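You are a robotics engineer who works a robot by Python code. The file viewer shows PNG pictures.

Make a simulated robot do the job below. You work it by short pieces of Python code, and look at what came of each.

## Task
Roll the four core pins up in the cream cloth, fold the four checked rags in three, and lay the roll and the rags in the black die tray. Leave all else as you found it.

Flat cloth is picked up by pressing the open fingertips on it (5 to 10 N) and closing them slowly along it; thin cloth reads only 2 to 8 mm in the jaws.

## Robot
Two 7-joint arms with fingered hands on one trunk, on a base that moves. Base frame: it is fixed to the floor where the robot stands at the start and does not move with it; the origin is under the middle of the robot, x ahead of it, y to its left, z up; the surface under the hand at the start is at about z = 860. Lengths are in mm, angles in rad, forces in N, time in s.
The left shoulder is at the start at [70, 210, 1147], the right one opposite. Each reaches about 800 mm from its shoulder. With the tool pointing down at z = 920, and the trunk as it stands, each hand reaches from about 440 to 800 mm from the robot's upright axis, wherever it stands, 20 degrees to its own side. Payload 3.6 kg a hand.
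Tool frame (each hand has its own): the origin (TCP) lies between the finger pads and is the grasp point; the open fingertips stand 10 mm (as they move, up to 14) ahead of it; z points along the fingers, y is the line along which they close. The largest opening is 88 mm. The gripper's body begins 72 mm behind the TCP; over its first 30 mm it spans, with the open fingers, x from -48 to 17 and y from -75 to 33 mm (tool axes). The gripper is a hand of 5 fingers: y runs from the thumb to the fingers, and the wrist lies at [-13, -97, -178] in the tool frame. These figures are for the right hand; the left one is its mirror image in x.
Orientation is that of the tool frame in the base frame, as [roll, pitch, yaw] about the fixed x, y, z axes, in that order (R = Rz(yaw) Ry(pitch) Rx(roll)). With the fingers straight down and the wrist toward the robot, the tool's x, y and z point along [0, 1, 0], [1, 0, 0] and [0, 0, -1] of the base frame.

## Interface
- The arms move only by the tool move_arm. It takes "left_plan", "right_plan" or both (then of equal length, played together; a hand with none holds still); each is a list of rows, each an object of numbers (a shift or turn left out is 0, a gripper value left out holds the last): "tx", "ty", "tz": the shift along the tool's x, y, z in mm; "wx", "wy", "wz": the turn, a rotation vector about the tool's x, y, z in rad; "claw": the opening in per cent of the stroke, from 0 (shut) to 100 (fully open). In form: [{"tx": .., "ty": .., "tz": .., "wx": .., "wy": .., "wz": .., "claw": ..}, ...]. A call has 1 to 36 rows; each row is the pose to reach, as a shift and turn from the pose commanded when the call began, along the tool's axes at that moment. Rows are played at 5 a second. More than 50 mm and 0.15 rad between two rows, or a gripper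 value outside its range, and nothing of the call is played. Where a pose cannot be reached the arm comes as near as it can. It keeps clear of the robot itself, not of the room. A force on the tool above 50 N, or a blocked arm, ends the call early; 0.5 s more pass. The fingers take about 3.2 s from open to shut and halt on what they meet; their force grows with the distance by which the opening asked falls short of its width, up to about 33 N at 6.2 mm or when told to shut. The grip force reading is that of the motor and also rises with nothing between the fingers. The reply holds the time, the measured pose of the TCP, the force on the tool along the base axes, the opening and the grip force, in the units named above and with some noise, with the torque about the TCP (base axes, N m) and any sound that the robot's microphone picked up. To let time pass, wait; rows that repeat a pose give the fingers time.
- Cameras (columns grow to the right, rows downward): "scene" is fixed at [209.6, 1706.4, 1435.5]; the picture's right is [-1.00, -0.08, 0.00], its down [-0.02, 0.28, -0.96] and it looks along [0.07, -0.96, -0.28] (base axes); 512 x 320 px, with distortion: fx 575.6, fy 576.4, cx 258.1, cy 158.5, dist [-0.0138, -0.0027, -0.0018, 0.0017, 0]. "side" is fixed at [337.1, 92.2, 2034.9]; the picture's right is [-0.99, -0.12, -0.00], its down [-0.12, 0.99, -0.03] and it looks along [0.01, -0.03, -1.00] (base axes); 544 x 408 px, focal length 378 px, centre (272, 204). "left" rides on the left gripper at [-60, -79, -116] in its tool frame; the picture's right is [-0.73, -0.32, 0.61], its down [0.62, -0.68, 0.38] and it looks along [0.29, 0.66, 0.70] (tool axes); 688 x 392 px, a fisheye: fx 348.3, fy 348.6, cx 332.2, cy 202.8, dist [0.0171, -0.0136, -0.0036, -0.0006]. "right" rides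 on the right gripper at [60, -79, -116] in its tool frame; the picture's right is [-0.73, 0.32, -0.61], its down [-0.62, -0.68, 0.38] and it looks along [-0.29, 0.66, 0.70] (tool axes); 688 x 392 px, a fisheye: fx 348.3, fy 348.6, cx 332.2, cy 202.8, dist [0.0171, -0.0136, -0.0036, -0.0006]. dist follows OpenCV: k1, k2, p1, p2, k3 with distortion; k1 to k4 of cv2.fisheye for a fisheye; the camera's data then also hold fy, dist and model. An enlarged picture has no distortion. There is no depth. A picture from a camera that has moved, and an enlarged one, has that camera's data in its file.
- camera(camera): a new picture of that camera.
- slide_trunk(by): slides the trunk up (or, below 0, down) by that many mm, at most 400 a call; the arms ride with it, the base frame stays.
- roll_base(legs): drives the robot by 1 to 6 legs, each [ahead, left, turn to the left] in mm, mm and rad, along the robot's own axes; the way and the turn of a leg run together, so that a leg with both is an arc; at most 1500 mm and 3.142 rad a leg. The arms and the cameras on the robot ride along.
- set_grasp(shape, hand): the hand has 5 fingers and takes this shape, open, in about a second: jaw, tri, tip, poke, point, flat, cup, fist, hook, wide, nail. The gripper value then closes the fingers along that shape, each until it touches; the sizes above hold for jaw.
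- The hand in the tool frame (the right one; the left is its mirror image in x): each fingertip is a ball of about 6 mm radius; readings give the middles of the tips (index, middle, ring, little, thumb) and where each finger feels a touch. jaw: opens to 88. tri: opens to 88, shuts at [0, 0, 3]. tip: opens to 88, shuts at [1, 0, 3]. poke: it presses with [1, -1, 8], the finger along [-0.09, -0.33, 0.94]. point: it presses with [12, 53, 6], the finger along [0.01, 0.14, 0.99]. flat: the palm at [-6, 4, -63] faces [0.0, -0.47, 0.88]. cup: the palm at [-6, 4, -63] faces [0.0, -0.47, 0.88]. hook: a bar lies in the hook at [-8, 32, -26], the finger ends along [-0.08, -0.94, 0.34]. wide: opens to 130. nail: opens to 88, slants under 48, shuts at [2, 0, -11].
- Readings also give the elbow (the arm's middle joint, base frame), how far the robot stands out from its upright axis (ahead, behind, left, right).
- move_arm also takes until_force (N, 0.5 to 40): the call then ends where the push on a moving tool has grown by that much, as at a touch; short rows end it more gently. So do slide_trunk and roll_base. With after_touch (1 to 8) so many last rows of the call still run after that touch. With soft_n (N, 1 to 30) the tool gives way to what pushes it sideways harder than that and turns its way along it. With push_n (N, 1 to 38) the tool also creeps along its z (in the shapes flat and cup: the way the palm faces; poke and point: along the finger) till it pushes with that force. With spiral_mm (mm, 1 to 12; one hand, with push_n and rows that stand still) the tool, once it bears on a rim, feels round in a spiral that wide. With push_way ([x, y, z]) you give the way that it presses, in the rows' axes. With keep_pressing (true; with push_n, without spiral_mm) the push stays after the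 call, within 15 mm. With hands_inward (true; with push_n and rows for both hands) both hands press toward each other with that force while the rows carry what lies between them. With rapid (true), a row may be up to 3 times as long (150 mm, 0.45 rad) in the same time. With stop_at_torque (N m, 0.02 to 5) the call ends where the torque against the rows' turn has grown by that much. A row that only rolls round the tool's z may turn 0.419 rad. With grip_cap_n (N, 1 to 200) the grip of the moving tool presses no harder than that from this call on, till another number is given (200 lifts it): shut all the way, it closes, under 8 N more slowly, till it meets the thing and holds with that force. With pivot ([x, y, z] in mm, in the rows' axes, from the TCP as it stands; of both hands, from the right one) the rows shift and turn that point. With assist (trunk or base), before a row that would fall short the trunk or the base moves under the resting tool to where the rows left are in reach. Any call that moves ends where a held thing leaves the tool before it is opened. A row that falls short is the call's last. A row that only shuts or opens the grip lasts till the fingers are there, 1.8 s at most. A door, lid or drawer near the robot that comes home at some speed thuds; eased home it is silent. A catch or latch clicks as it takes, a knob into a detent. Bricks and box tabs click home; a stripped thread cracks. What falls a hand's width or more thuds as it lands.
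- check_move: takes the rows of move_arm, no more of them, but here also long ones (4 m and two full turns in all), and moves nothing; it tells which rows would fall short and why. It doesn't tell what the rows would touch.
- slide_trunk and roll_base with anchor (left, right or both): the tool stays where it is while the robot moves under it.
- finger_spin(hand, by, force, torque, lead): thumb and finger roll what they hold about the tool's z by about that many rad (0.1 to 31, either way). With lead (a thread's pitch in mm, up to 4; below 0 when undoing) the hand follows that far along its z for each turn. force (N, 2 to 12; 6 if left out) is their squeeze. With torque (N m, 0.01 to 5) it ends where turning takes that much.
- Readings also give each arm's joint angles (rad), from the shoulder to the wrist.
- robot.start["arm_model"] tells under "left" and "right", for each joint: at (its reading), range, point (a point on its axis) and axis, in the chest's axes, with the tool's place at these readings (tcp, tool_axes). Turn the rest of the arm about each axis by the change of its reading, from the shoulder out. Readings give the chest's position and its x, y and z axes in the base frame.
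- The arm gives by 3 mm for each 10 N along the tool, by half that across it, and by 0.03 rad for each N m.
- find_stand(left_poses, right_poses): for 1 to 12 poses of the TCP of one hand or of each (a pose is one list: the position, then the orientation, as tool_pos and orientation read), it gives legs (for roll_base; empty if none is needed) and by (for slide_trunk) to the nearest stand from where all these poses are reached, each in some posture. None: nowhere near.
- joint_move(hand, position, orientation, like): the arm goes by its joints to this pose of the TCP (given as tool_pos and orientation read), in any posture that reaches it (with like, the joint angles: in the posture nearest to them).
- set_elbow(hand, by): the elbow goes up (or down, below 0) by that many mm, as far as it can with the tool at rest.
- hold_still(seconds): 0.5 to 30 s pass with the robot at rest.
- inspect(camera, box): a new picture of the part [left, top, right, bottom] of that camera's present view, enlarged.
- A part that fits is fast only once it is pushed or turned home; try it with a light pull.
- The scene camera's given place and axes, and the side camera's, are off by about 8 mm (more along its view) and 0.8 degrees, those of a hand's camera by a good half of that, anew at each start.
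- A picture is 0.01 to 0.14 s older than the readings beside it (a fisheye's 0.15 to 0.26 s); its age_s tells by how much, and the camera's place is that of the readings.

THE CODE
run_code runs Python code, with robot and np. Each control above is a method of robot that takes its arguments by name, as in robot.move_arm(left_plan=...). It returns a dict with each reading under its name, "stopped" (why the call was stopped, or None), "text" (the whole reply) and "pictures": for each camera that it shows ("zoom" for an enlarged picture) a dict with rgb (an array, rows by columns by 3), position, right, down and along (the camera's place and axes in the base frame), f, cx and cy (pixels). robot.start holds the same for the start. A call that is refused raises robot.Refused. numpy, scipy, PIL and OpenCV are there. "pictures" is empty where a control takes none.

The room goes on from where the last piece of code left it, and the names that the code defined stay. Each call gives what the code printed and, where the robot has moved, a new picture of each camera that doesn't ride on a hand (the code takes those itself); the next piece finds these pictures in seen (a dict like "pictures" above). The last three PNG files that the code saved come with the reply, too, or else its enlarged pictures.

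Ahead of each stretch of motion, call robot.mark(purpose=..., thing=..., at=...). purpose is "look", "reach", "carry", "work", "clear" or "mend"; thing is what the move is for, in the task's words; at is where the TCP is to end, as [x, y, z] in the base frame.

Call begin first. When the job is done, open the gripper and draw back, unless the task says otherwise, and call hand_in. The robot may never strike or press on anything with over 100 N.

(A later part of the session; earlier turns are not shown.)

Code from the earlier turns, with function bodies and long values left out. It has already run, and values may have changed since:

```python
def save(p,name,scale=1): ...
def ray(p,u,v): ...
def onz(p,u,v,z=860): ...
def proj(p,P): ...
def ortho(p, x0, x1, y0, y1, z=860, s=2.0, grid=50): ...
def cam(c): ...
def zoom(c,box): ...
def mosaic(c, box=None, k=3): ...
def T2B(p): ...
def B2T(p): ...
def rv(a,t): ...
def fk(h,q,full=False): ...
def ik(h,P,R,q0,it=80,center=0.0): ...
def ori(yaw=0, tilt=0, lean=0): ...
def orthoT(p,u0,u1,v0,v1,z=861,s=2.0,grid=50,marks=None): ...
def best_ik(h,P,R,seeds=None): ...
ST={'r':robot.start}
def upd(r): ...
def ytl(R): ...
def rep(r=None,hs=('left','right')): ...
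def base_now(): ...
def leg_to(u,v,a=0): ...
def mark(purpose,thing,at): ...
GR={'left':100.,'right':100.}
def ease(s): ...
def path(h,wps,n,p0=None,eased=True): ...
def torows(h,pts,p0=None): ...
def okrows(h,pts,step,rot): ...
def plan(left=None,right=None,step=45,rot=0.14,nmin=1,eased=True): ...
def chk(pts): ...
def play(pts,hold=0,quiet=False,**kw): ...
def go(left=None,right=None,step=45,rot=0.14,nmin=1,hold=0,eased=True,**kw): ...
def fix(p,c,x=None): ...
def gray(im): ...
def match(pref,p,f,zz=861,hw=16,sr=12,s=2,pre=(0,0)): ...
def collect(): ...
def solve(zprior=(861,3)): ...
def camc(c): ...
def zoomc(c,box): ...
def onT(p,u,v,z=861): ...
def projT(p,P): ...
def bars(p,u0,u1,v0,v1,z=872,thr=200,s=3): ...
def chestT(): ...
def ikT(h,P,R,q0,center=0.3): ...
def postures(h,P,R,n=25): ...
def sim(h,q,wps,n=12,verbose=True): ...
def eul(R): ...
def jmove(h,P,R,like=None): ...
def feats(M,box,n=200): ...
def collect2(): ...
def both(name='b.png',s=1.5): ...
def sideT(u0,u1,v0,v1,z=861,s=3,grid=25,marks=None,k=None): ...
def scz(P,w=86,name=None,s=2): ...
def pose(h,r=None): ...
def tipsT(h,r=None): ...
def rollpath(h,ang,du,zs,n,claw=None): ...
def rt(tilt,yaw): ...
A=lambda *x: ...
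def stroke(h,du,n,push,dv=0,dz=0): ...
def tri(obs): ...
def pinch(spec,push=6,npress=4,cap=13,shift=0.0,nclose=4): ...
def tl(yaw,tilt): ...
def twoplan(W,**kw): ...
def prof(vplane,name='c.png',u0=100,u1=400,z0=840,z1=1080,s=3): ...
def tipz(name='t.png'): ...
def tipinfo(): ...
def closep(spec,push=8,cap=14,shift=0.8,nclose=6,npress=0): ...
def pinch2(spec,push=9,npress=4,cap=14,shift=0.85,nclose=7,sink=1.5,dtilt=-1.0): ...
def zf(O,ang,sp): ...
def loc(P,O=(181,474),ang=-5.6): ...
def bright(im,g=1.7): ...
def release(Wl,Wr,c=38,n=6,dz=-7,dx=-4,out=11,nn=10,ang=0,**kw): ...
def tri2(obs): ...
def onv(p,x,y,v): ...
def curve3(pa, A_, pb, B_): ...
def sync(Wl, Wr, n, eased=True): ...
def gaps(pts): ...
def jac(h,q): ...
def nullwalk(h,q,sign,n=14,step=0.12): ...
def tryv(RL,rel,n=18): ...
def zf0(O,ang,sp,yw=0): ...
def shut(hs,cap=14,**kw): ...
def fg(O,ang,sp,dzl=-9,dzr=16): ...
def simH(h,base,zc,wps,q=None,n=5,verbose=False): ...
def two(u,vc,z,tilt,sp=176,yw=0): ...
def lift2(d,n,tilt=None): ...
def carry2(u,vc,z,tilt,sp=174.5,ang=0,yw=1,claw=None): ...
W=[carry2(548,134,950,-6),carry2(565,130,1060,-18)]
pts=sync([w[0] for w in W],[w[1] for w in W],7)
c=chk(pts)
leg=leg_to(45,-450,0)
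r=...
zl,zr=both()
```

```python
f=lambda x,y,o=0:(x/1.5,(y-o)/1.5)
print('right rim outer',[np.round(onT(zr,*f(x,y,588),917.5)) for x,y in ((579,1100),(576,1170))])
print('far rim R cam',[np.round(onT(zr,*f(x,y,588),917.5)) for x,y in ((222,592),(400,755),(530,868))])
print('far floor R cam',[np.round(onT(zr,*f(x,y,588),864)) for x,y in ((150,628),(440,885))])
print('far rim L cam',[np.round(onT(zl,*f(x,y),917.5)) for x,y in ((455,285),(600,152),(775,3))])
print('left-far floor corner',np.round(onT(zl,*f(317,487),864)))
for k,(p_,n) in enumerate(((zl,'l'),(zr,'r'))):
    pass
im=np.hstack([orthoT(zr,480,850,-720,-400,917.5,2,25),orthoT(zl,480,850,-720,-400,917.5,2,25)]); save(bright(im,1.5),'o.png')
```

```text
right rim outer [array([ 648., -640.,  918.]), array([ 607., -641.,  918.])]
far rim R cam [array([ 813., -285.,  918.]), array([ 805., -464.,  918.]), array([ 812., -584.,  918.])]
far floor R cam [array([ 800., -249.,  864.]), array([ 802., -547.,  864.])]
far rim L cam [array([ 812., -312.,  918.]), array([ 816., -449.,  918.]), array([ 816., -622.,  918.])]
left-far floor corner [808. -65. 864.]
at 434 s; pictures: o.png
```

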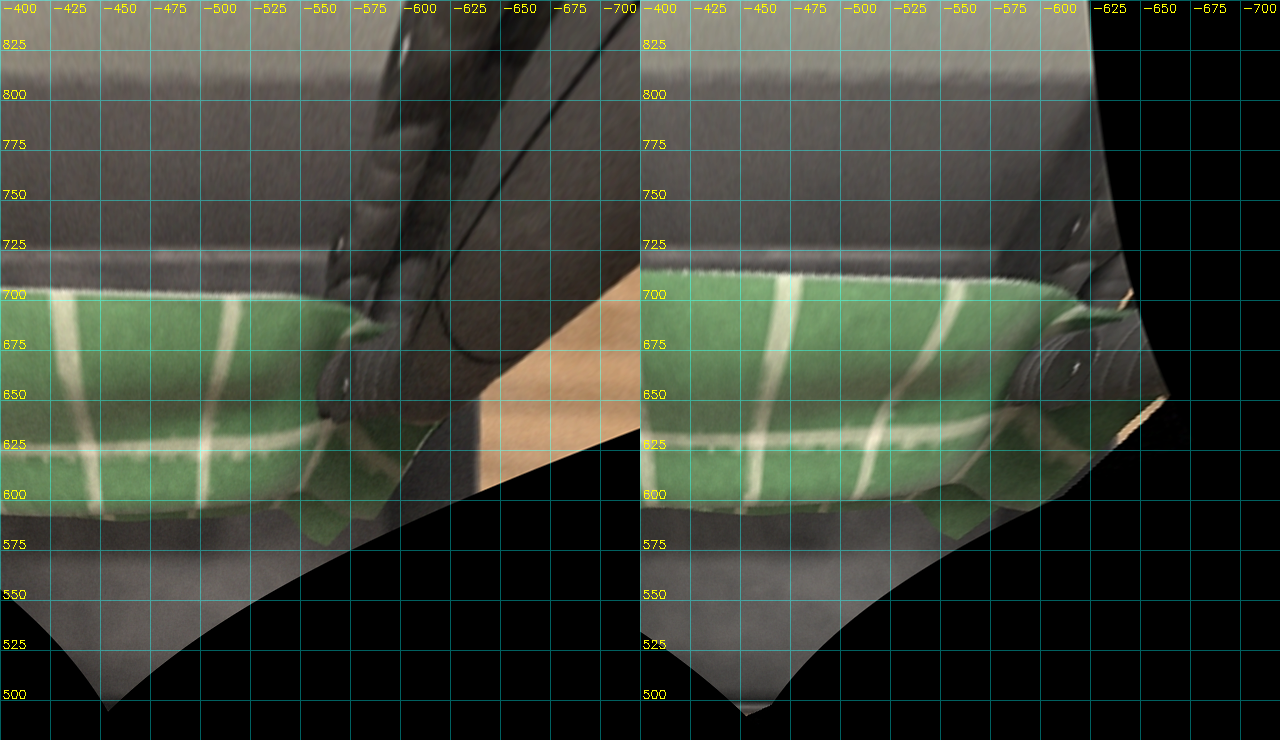

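```python
vc=-489
W=[carry2(650,-478,952,-18),carry2(688,vc,929,-18),carry2(722,vc,910,-19),carry2(752,vc,902,-20)]
pts=sync([w[0] for w in W],[w[1] for w in W],9); print(gaps(pts)); c=chk(pts); assert 'every row' in c['text']
mark('carry','green checked rag',W[-1][1][0])
r=play(pts)
p=prof(-360,u0=640,u1=830,z0=850,z1=990,s=4)
save(bright(sideT(620,840,-640,-320,866,3,25),1.4),'o.png')
zl,zr=both()
```

```text
[174. 174. 174. 175. 175. 174. 174. 174. 174.]
check: every row is in reach
left fingertips at the last pose, as now bent (base frame): [[806.0, -316.0, 902.0], [802.0, -300.0, 903.0], [798.0, -287.0, 903.0], [792.0, -275.0, 913.0], [791.0, -312.0, 900.0]]
right fingertips at the last pose, as now bent (base frame): [[825.0, -477.0, 903.0], [825.0, -493.0, 903.0], [823.0, -506.0, 904.0], [822.0, -518.0, 914.0], [811.0, -482.0, 901.0]]
t 437.0 stopped: None
  left [ 752.2 -401.5  901.2] ytl [ -1.2 -19.9   0.3] F [ 0.   0.  -0.4] w 8.2 gf 14.2 q [1.25, 0.29, -1.59, 1.15, 0.32, -0.87, 1.37]
  right [ 752.7 -575.2  902.2] ytl [  1.4 -19.8  -0.6] F [0.1 0.3 0.5] w 7.6 gf 14.3 q [1.53, 0.38, -2.1, 1.24, 0.45, -0.68, 1.71]
  | left joints allow a turn about the tool's z of: [0.698, -1.047] | right joints allow a turn about the tool's z of: [1.396, -1.396] | stops so far: 1
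at 437 s; pictures: scene, side, c.png, o.png, b.png
```

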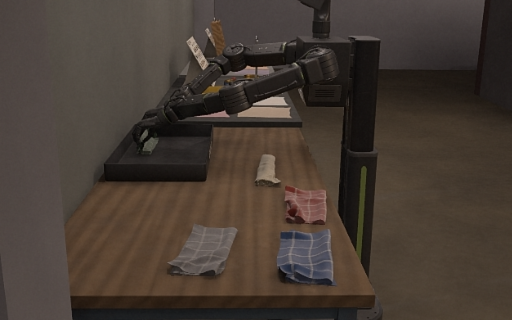

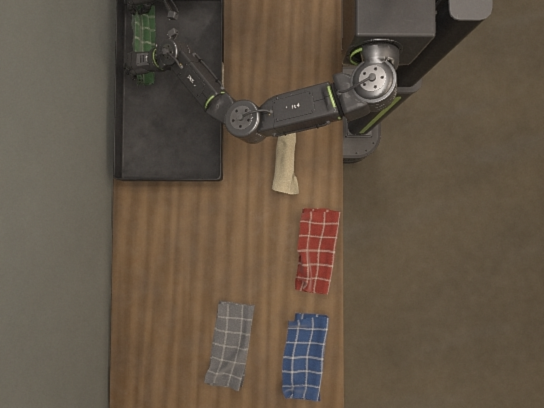

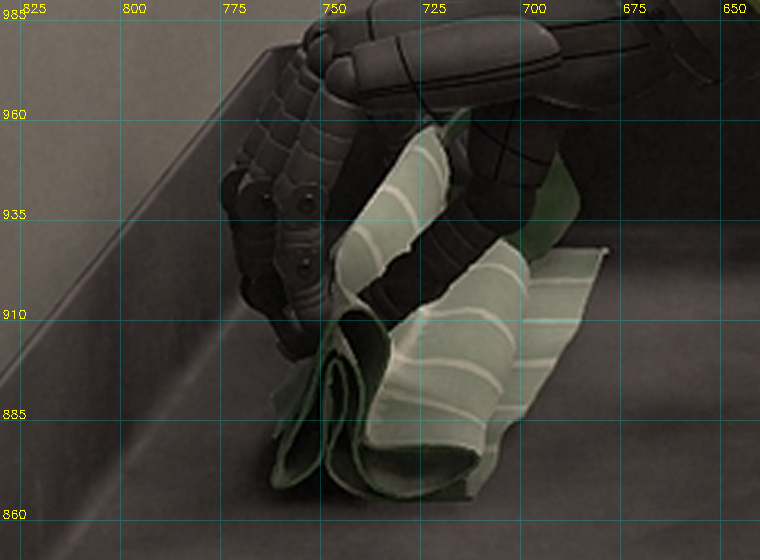

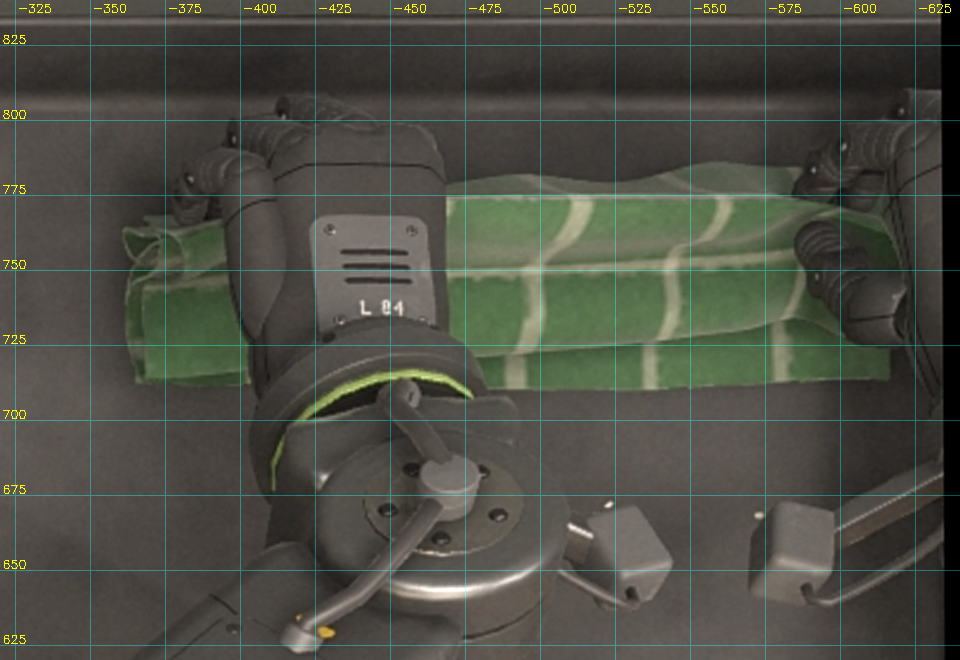

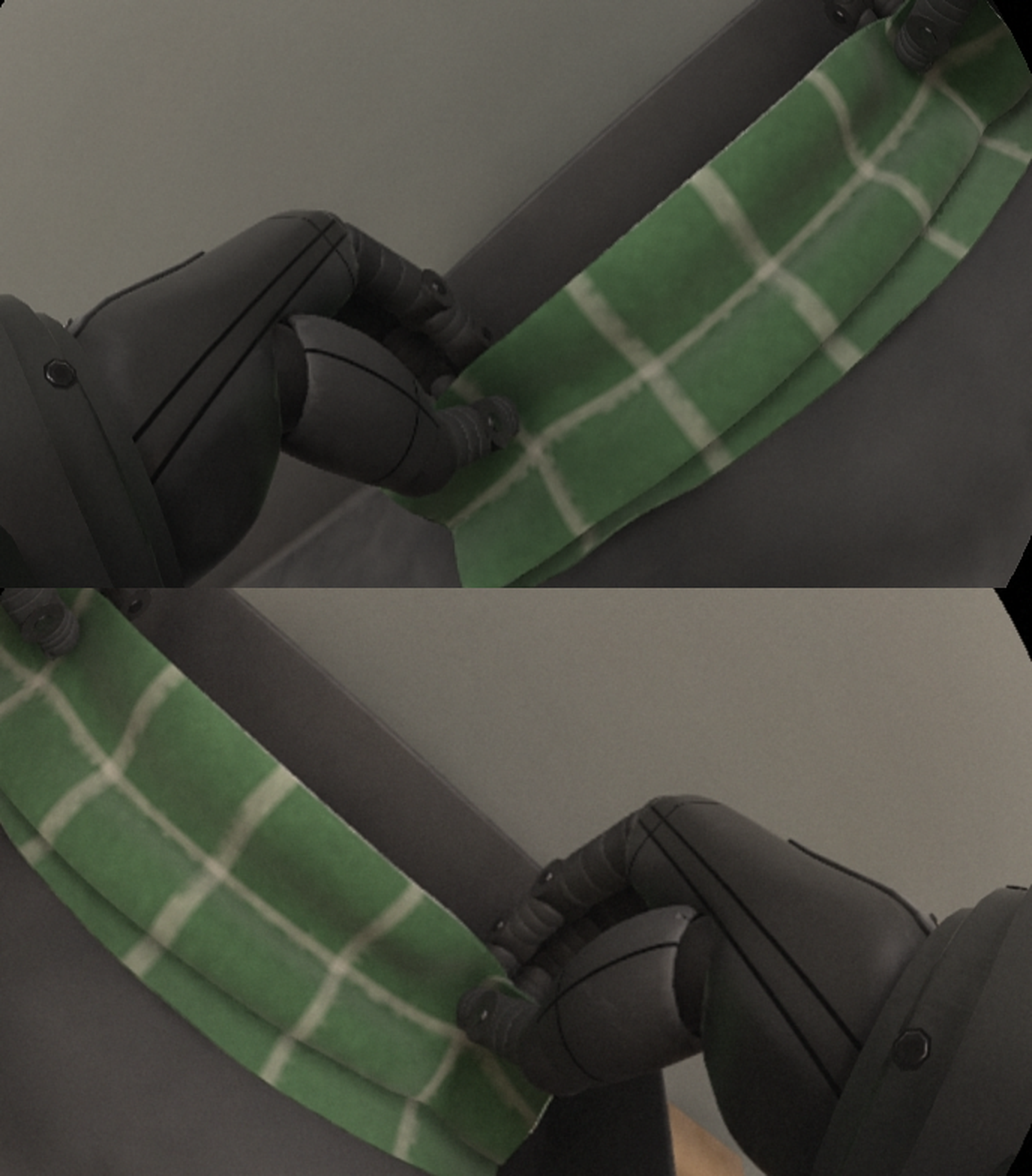

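```python
W=[carry2(747,vc,890,-19),carry2(743,vc,879,-9)]
pts=sync([w[0] for w in W],[w[1] for w in W],5); c=chk(pts); assert 'every row' in c['text']
mark('carry','green checked rag',W[-1][1][0])
r=play(pts)
p=prof(-360,u0=640,u1=830,z0=850,z1=990,s=4)
save(bright(sideT(620,840,-640,-320,866,3,25),1.4),'o.png')
zl,zr=both()
```

```text
check: every row is in reach
left fingertips at the last pose, as now bent (base frame): [[797.0, -317.0, 878.0], [793.0, -301.0, 879.0], [789.0, -289.0, 880.0], [785.0, -276.0, 890.0], [782.0, -313.0, 879.0]]
right fingertips at the last pose, as now bent (base frame): [[816.0, -479.0, 878.0], [816.0, -495.0, 878.0], [814.0, -508.0, 880.0], [814.0, -520.0, 889.0], [801.0, -484.0, 878.0]]
t 438.6 stopped: None
  left [ 743.4 -401.8  879.7] ytl [-0.9 -9.   0.1] F [ 0.1 -0.8  3.2] w 6.8 gf 13.9 q [1.26, 0.24, -1.57, 1.02, 0.6, -0.88, 1.15]
  right [ 743.3 -575.8  879.1] ytl [ 0.7 -9.2  0.2] F [-0.5  0.7  0.6] w 5.7 gf 13.9 q [1.54, 0.33, -2.14, 1.12, 0.84, -0.61, 1.43]
  | left joints allow a turn about the tool's z of: [0.524, -0.873] | right joints allow a turn about the tool's z of: [1.047, -0.349] | stops so far: 1
at 439 s; pictures: scene, side, c.png, o.png, b.png
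```

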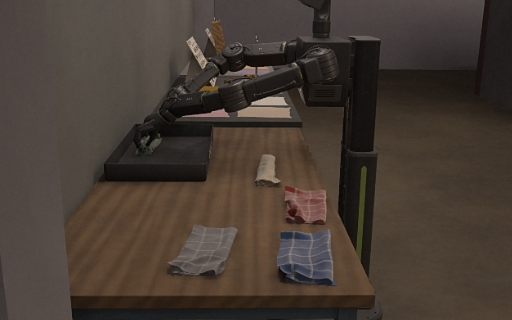

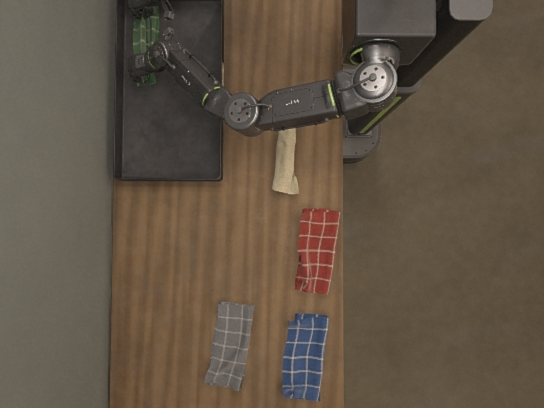

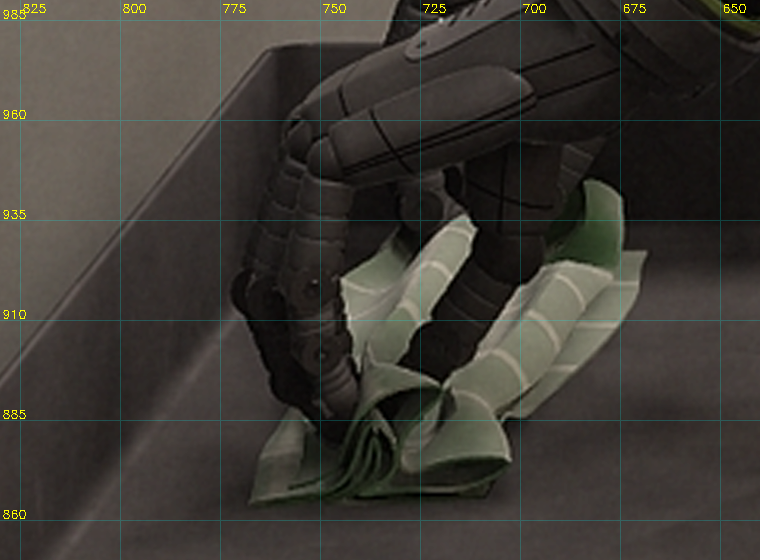

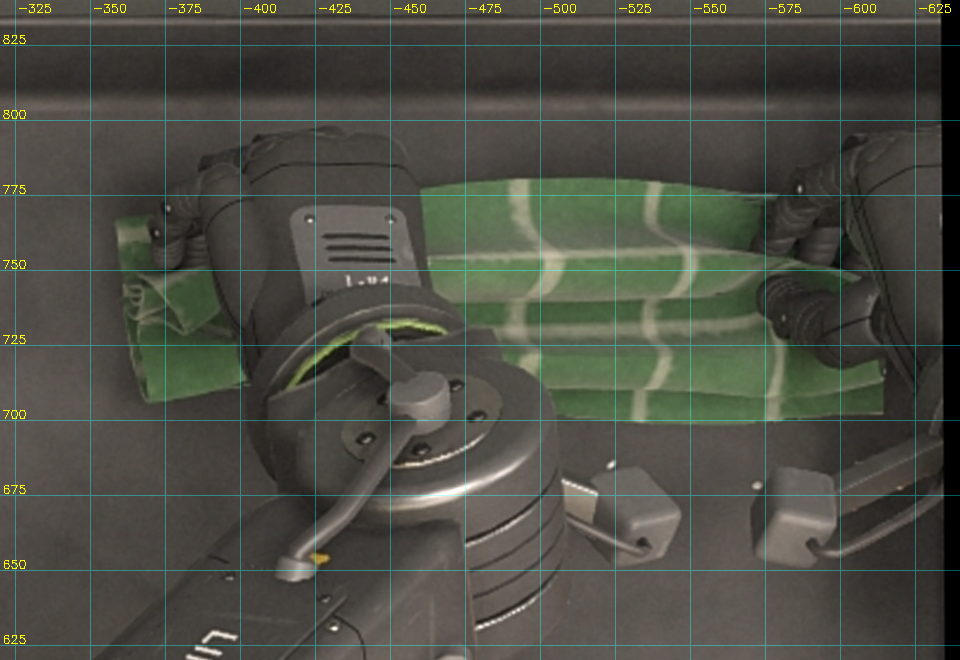

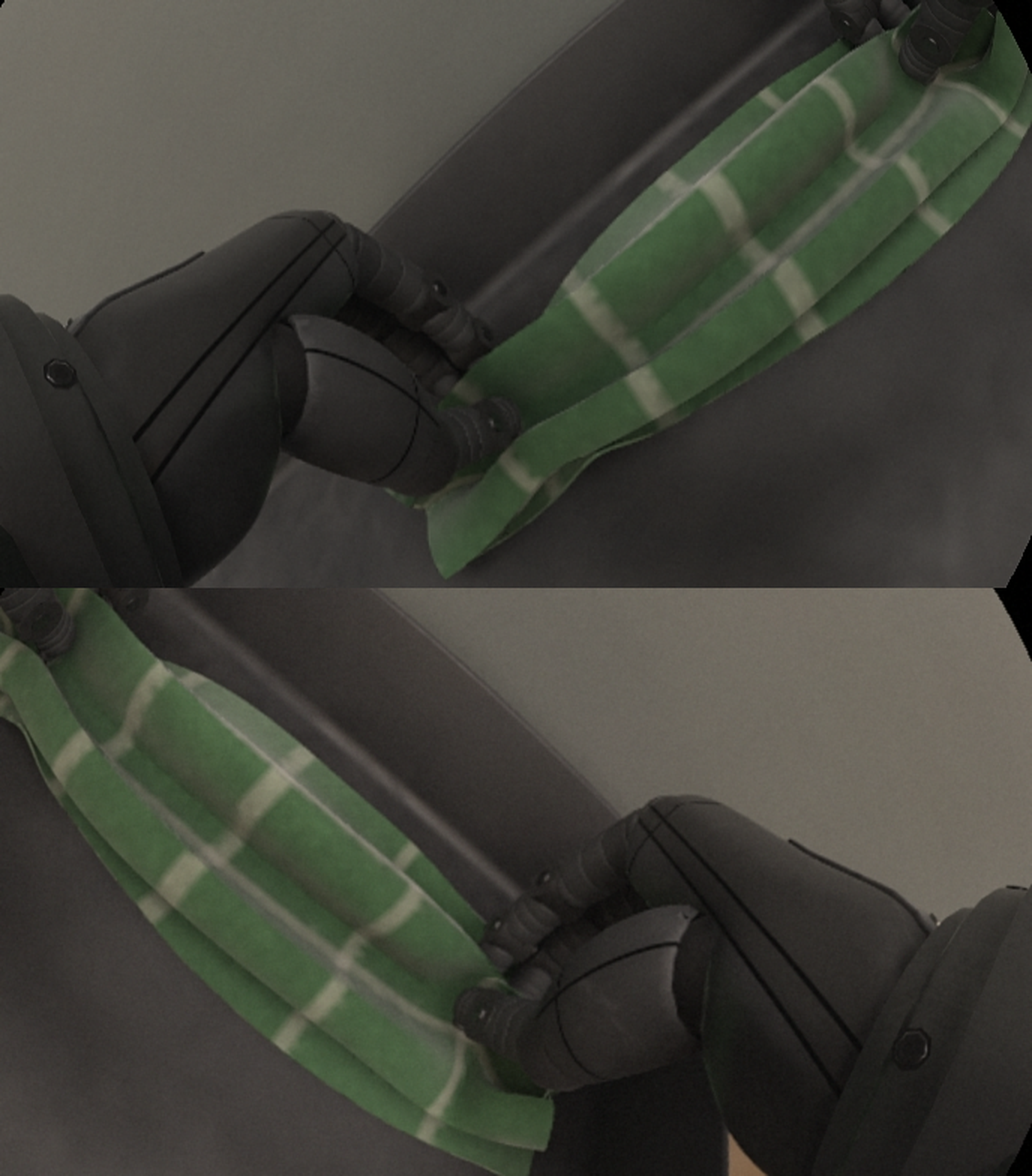

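```python
def unpinch(c=46,n=7,shift=-0.5,push=3.5,tilt=-1.0,ang=0):
    pts={}
    e=rv([0,0,1],np.radians(ang))@A(1,0,0)
    for h in ('left','right'):
        p,R=pose(h); t0=ytl(R)[1]; ax=np.cross([0,0,1.],e)
        pts[h]=[(p,R,0)]+[(p+e*shift*c*0.44*k/n,rv(ax,np.radians((tilt-t0)*min(1,k/3)))@R,c*k/n) for k in range(1,n+1)]
    return play(pts,hold=1,push_n=push)
W=[carry2(755,vc,879,-3)]
pts=sync([w[0] for w in W],[w[1] for w in W],3); c=chk(pts); assert 'every row' in c['text']
mark('carry','green checked rag',W[-1][1][0])
r=play(pts,quiet=True); print(r['stopped'])
mark('clear','green checked rag',W[-1][1][0]+A(-10,0,-2))
r=unpinch()
p=prof(-360,u0=640,u1=830,z0=850,z1=990,s=4)
save(bright(sideT(620,840,-640,-320,866,3,25),1.4),'o.png')
zl,zr=both()
```

```text
check: every row is in reach
left fingertips at the last pose, as now bent (base frame): [[807.0, -316.0, 875.0], [804.0, -301.0, 877.0], [801.0, -287.0, 878.0], [798.0, -274.0, 889.0], [793.0, -313.0, 877.0]]
right fingertips at the last pose, as now bent (base frame): [[826.0, -478.0, 875.0], [826.0, -493.0, 877.0], [824.0, -507.0, 878.0], [826.0, -519.0, 889.0], [813.0, -483.0, 877.0]]
None
t 442.2 stopped: None
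  left [ 745.2 -401.1  877.1] ytl [-1.  -1.2  0.1] F [0.6 0.1 2.7] w 42.4 gf 4.7 q [1.28, 0.16, -1.53, 0.85, 0.82, -0.9, 0.93]
  right [ 745.7 -576.5  875.7] ytl [ 0.7 -1.   0.1] F [0.1 0.9 1.2] w 30.3 gf 6.9 q [1.53, 0.27, -2.11, 0.95, 1.23, -0.63, 1.04]
  | left joints allow a turn about the tool's z of: [0.698, -0.524] | right joints allow a turn about the tool's z of: [0.873, -0.175] | stops so far: 1
at 443 s; pictures: scene, side, c.png, o.png, b.png
```

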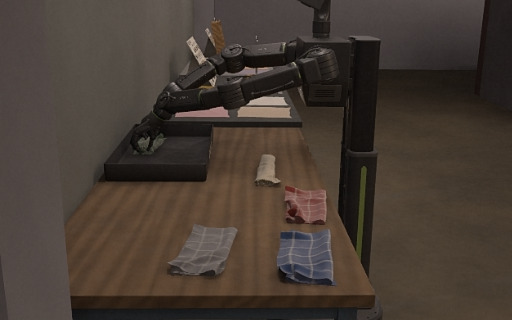

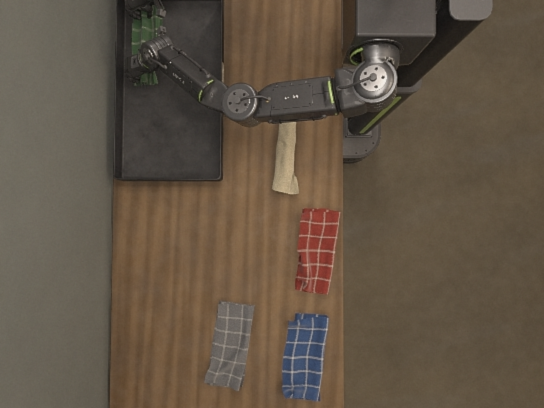

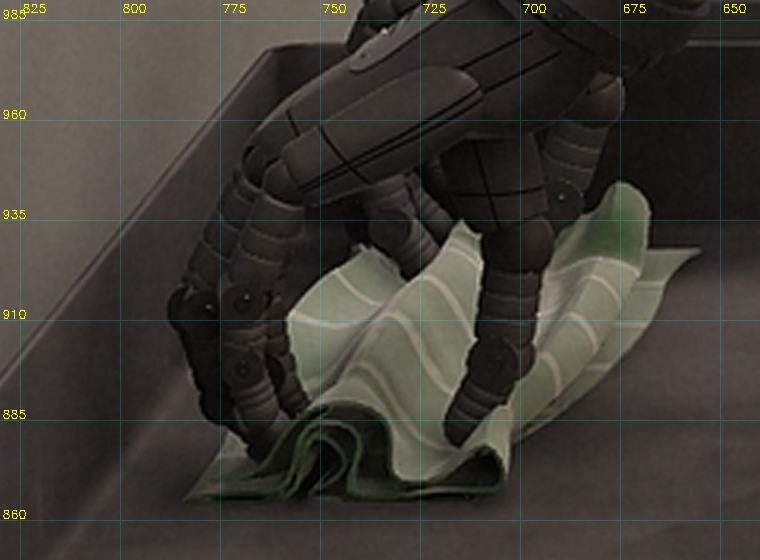

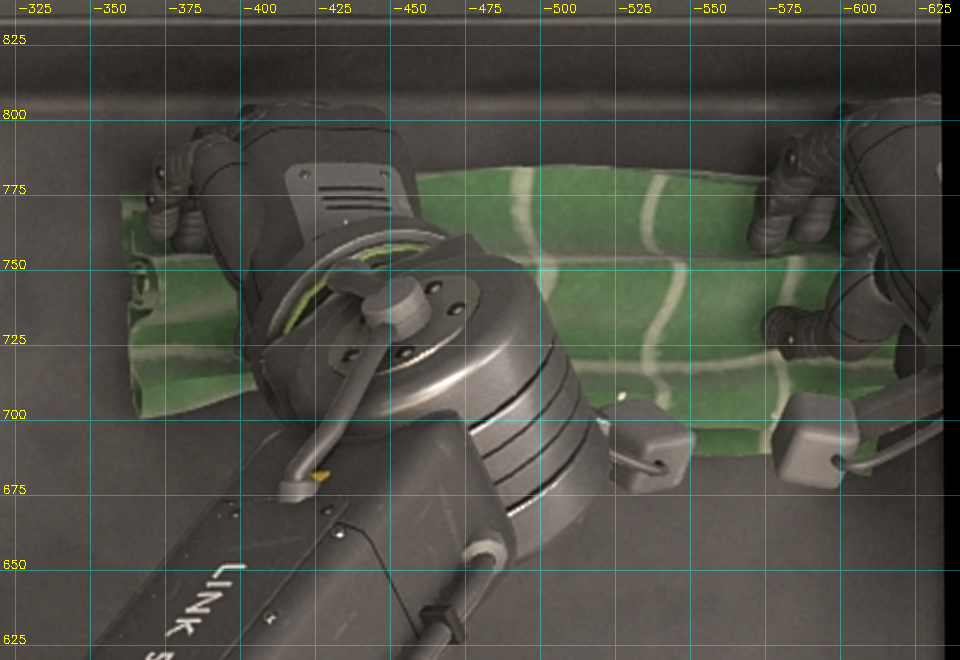

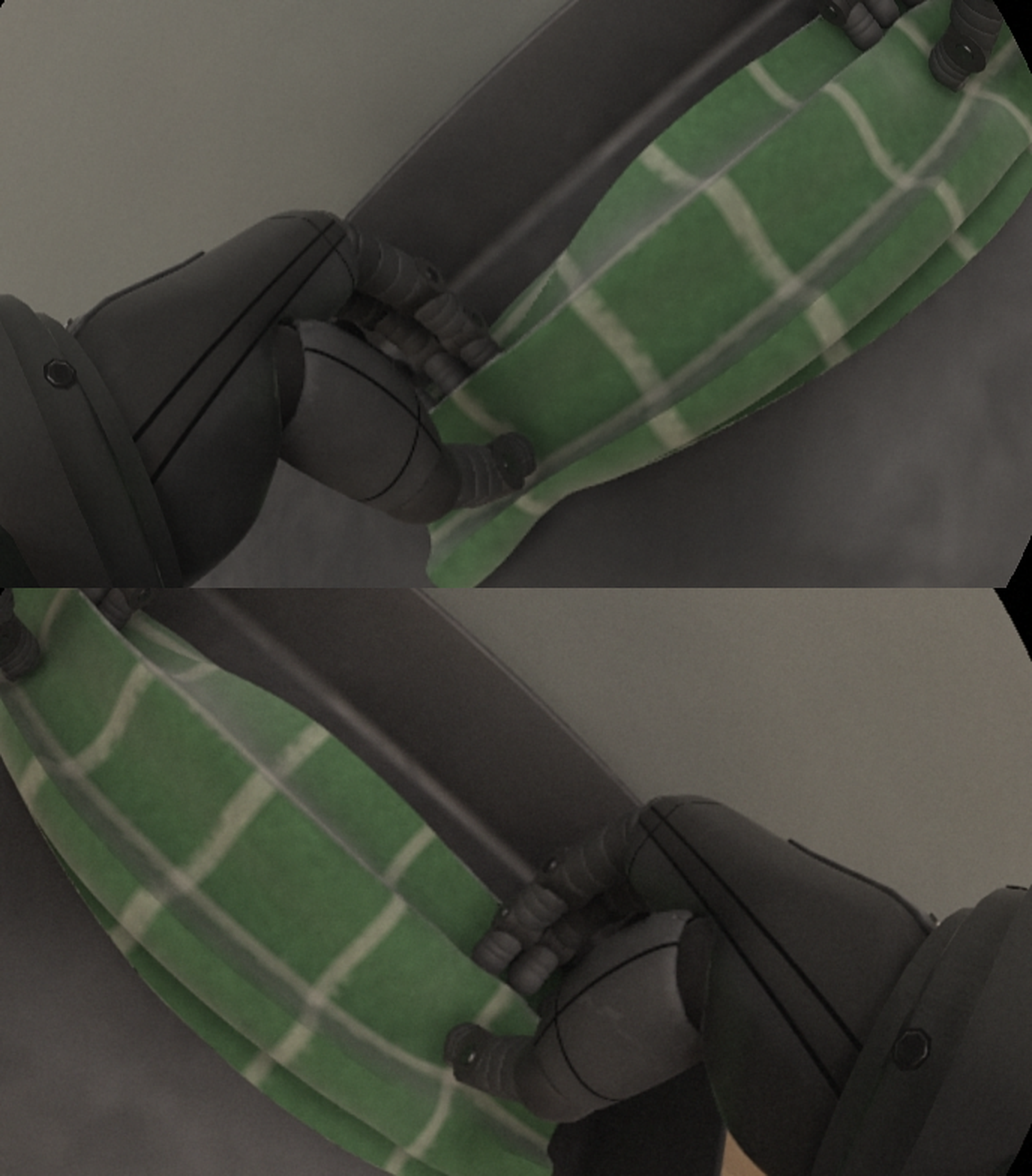

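```python
r=robot.camera(camera='side'); print(r['text'])
print(ST['r']['text'])
print(np.round(tipsT('left'),1),np.round(tipsT('right'),1))
p=prof(-360,u0=660,u1=830,z0=850,z1=960,s=5)
zl,zr=tipz()
```

```text
taken
time_s: 442.2
left_tool_pos: [786.8, -311.6, 877.1]
left_orientation: [3.121, -0.002, 1.67]
left_wrist_force: [0.6, 0.2, 2.7]
left_ft_torque: [0.01, 0.12, 0.01]
left_grip_width: 42.4
left_finger_force: 4.7
left_shape: jaw
left_fingertips: [[-5.0, 25.7, 2.7], [8.6, 27.4, 3.5], [22.5, 25.7, 0.0], [36.2, 28.3, -9.7], [-0.6, -29.8, 1.8]]
left_joint angles: [1.276, 0.161, -1.529, 0.85, 0.822, -0.901, 0.925]
left_elbow: [430.0, -174.0, 1118.0]
right_tool_pos: [807.7, -485.8, 875.7]
right_orientation: [3.124, -0.002, 1.7]
right_wrist_force: [0.0, 0.9, 1.2]
right_ft_torque: [-0.09, -0.04, -0.06]
right_grip_width: 30.3
right_finger_force: 6.9
right_shape: jaw
right_fingertips: [[4.5, 15.7, 2.2], [-9.3, 22.1, 2.3], [-22.9, 21.3, 0.0], [-34.5, 22.5, -10.2], [0.7, -8.4, -1.5]]
right_joint angles: [1.527, 0.267, -2.114, 0.955, 1.234, -0.627, 1.045]
right_elbow: [492.0, -668.0, 1178.0]
left joints allow a turn about the tool's z of: [0.698, -0.524]
right joints allow a turn about the tool's z of: [0.873, -0.175]
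trunk travel left (down, up): [-741.0, 199.0]
robot x, y, heading: [95.0, -445.1, 0.11]
stands out: [760.0, 270.0, 300.0, 350.0]
chest position: [97.9, -443.8, 1206.6]
chest axes: [[0.9938, 0.1115, -0.0037], [-0.1115, 0.9938, 0.0002], [0.0037, 0.0002, 1.0]]
stops so far: 1
[[ 770.8 -406.5  874.9]
 [ 772.8 -392.9  874.2]
 [ 771.3 -379.   877.7]
 [ 773.9 -365.4  887.5]
 [ 715.4 -401.1  874.7]] [[ 761.3 -571.8  873.8]
 [ 767.9 -585.5  873.8]
 [ 767.2 -599.1  876. ]
 [ 768.4 -610.8  886.2]
 [ 737.2 -575.9  877.1]]
at 443 s; pictures: c.png, t.png
```

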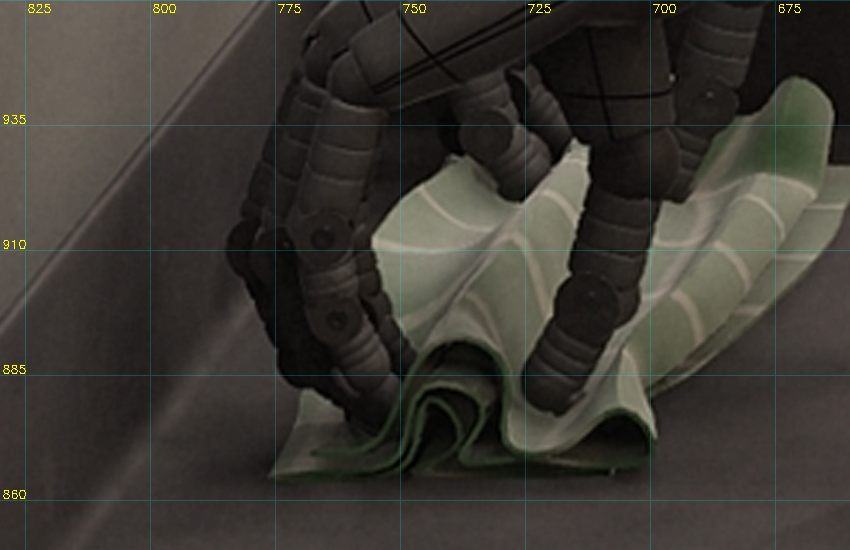

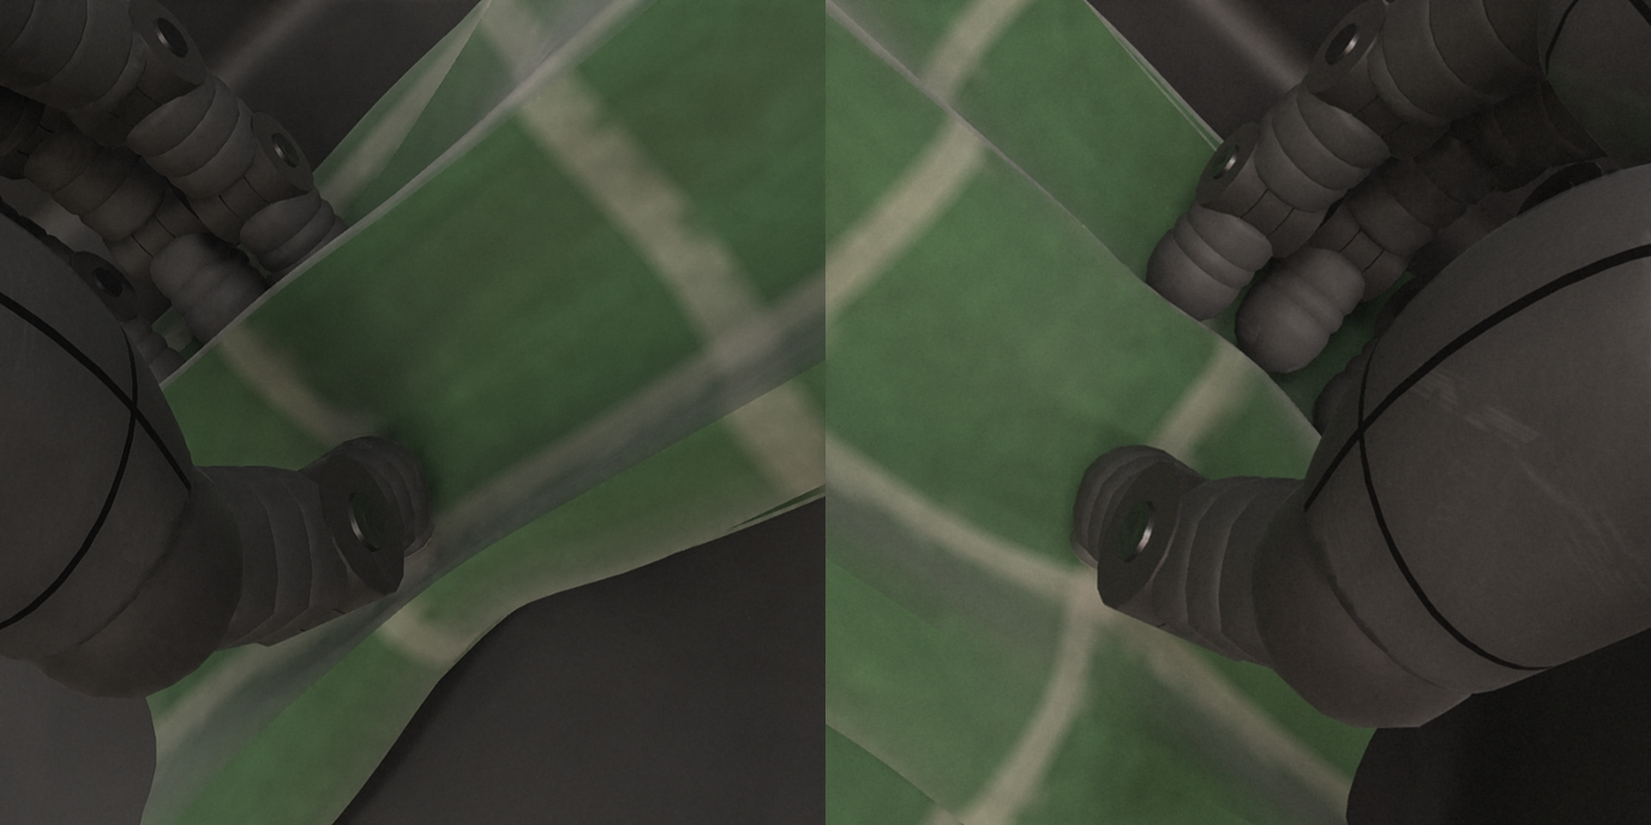

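```python
pts={}
for h in ('left','right'):
    p,R=pose(h)
    pts[h]=[(p+A(-1,0,3),R,50),(p+A(-2,0,7),R,56),(p+A(-3,0,16),R,60),(p+A(-4,0,30),rv([0,1,0],np.radians(-2))@R,60)]
mark('clear','green checked rag',pts['right'][-1][0])
r=play(pts,hold=1)
p=prof(-360,u0=660,u1=830,z0=850,z1=960,s=5)
save(bright(sideT(620,840,-640,-320,866,3,25),1.4),'o.png')
zl,zr=both()
```

```text
t 444.8 stopped: None
  left [ 741.2 -401.6  906.6] ytl [-0.9 -2.9  0.1] F [ 0.1 -0.3  0. ] w 52.2 gf 0.0 q [1.31, 0.22, -1.52, 1.0, 0.78, -0.97, 0.99]
  right [ 741.6 -576.4  904.9] ytl [ 0.8 -3.   0. ] F [0.3 0.5 0.4] w 52.9 gf 0.0 q [1.6, 0.32, -2.11, 1.09, 1.15, -0.67, 1.15]
  | left joints allow a turn about the tool's z of: [1.047, -0.873] | right joints allow a turn about the tool's z of: [1.047, -0.349] | stops so far: 1
at 445 s; pictures: scene, side, c.png, o.png, b.png
```

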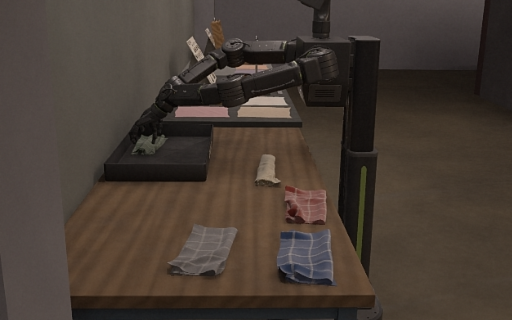

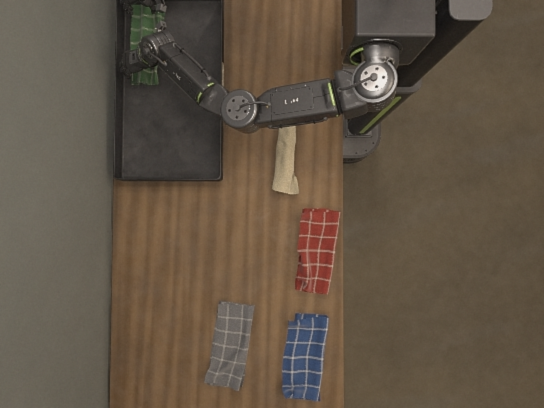

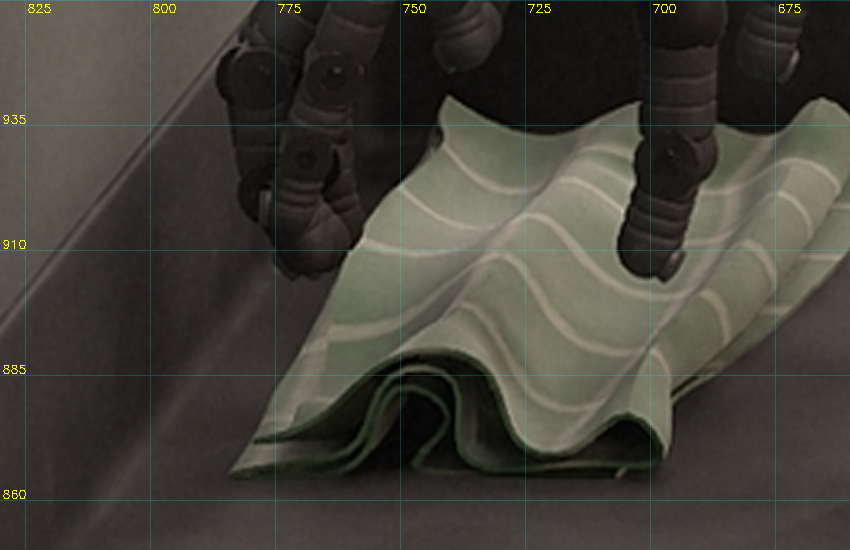

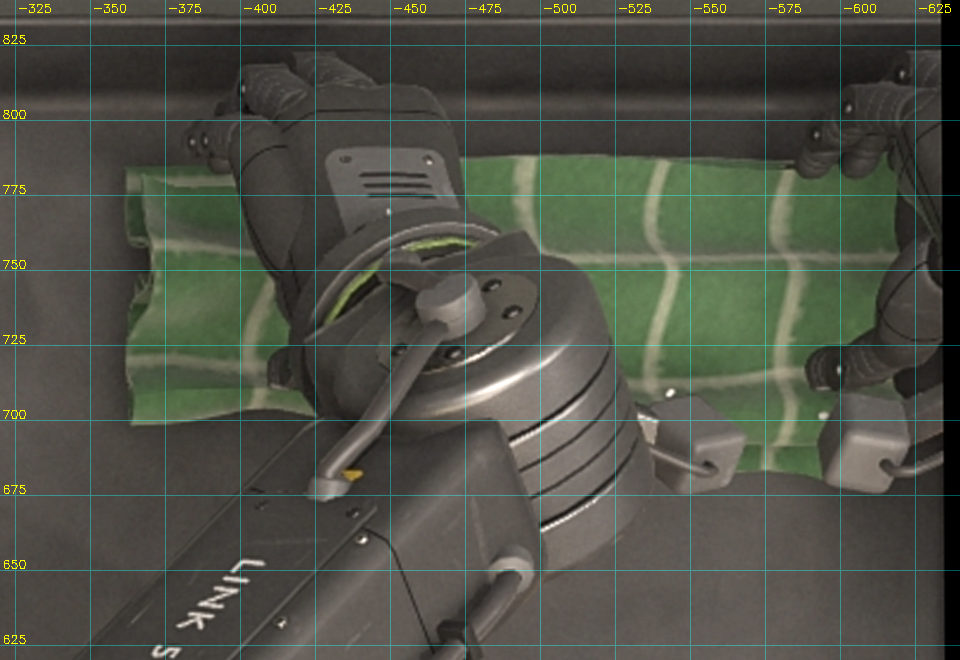

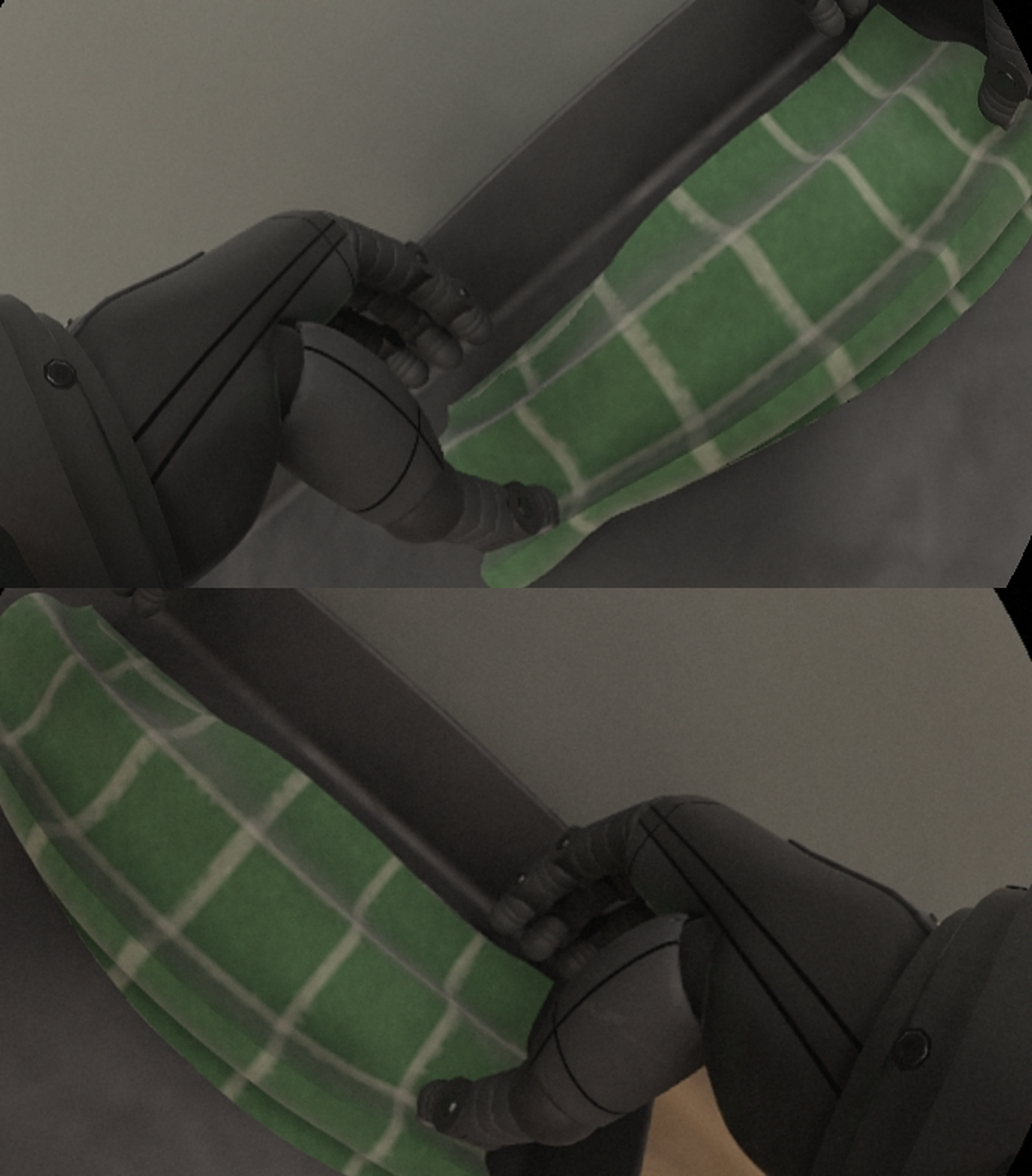

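```python
def thumbpose(h,Pt,R):
    t=np.array(ST['r'][h+'_fingertips'][4]); return A(*Pt)-R@t
RLs,RRs=rt(-20,-1),rt(-20,1)
pl=thumbpose('left',(721,-398,875),RLs); pr=thumbpose('right',(714,-572,875),RRs); print(pl,pr)
pts=plan(left=[(pl+A(-3,0,12),rt(-16,-1)),(pl,RLs)],right=[(pr+A(0,0,12),rt(-16,1)),(pr,RRs)],nmin=5); c=chk(pts); assert 'every row' in c['text']
mark('work','green checked rag',pl+A(-26,0,0))
r=play(pts,quiet=True); print(r['stopped'])
def stroke2(d,n,push,pre=2):
    pts={}
    for h,dd in d.items():
        p,R=pose(h); pts[h]=[(p,R,GR[h])]*pre+[(p+A(*dd)*k/n,R,GR[h]) for k in range(1,n+1)]
    way=R.T@np.array([0,0,-1.])
    return play(pts,push_n=push,push_way=[float(x) for x in way])
r=stroke2({'left':(-26,0,0),'right':(-10,0,0)},5,4.5)
p=prof(-360,u0=640,u1=830,z0=850,z1=960,s=5)
zl,zr=both()
print(np.round(tipsT('left'),1),np.round(tipsT('right'),1))
```

```text
[ 750.7 -398.9  889. ] [ 744.3 -571.8  889.3]
check: every row is in reach
left fingertips at the last pose, as now bent (base frame): [[823.0, -311.0, 896.0], [821.0, -296.0, 897.0], [820.0, -283.0, 901.0], [816.0, -270.0, 911.0], [762.0, -312.0, 875.0]]
right fingertips at the last pose, as now bent (base frame): [[835.0, -472.0, 898.0], [837.0, -486.0, 898.0], [839.0, -500.0, 900.0], [838.0, -513.0, 911.0], [775.0, -486.0, 875.0]]
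None
t 448.4 stopped: None
  left [ 724.4 -398.2  885.4] ytl [ -0.9 -20.2   0.3] F [ 2.2 -1.   6.3] w 52.4 gf 0.1 q [1.18, 0.35, -1.55, 1.29, 0.23, -0.95, 1.41]
  right [ 733.7 -571.6  885. ] ytl [  1.1 -20.   -0.6] F [ 1.8 -0.   5.5] w 51.9 gf 0.0 q [1.5, 0.41, -2.09, 1.31, 0.37, -0.74, 1.76]
  | left joints allow a turn about the tool's z of: [0.873, -1.396] | right joints allow a turn about the tool's z of: [1.571, -1.571] | stops so far: 1
[[ 755.1 -403.7  895.3]
 [ 755.7 -388.5  895.8]
 [ 756.3 -376.   900.1]
 [ 752.8 -362.8  909.3]
 [ 695.9 -397.7  874.7]] [[ 765.2 -566.   895.1]
 [ 765.3 -579.7  895.6]
 [ 765.  -594.4  897.3]
 [ 762.2 -607.3  908.7]
 [ 704.6 -571.7  872.6]]
at 448 s; pictures: scene, side, c.png, b.png
```

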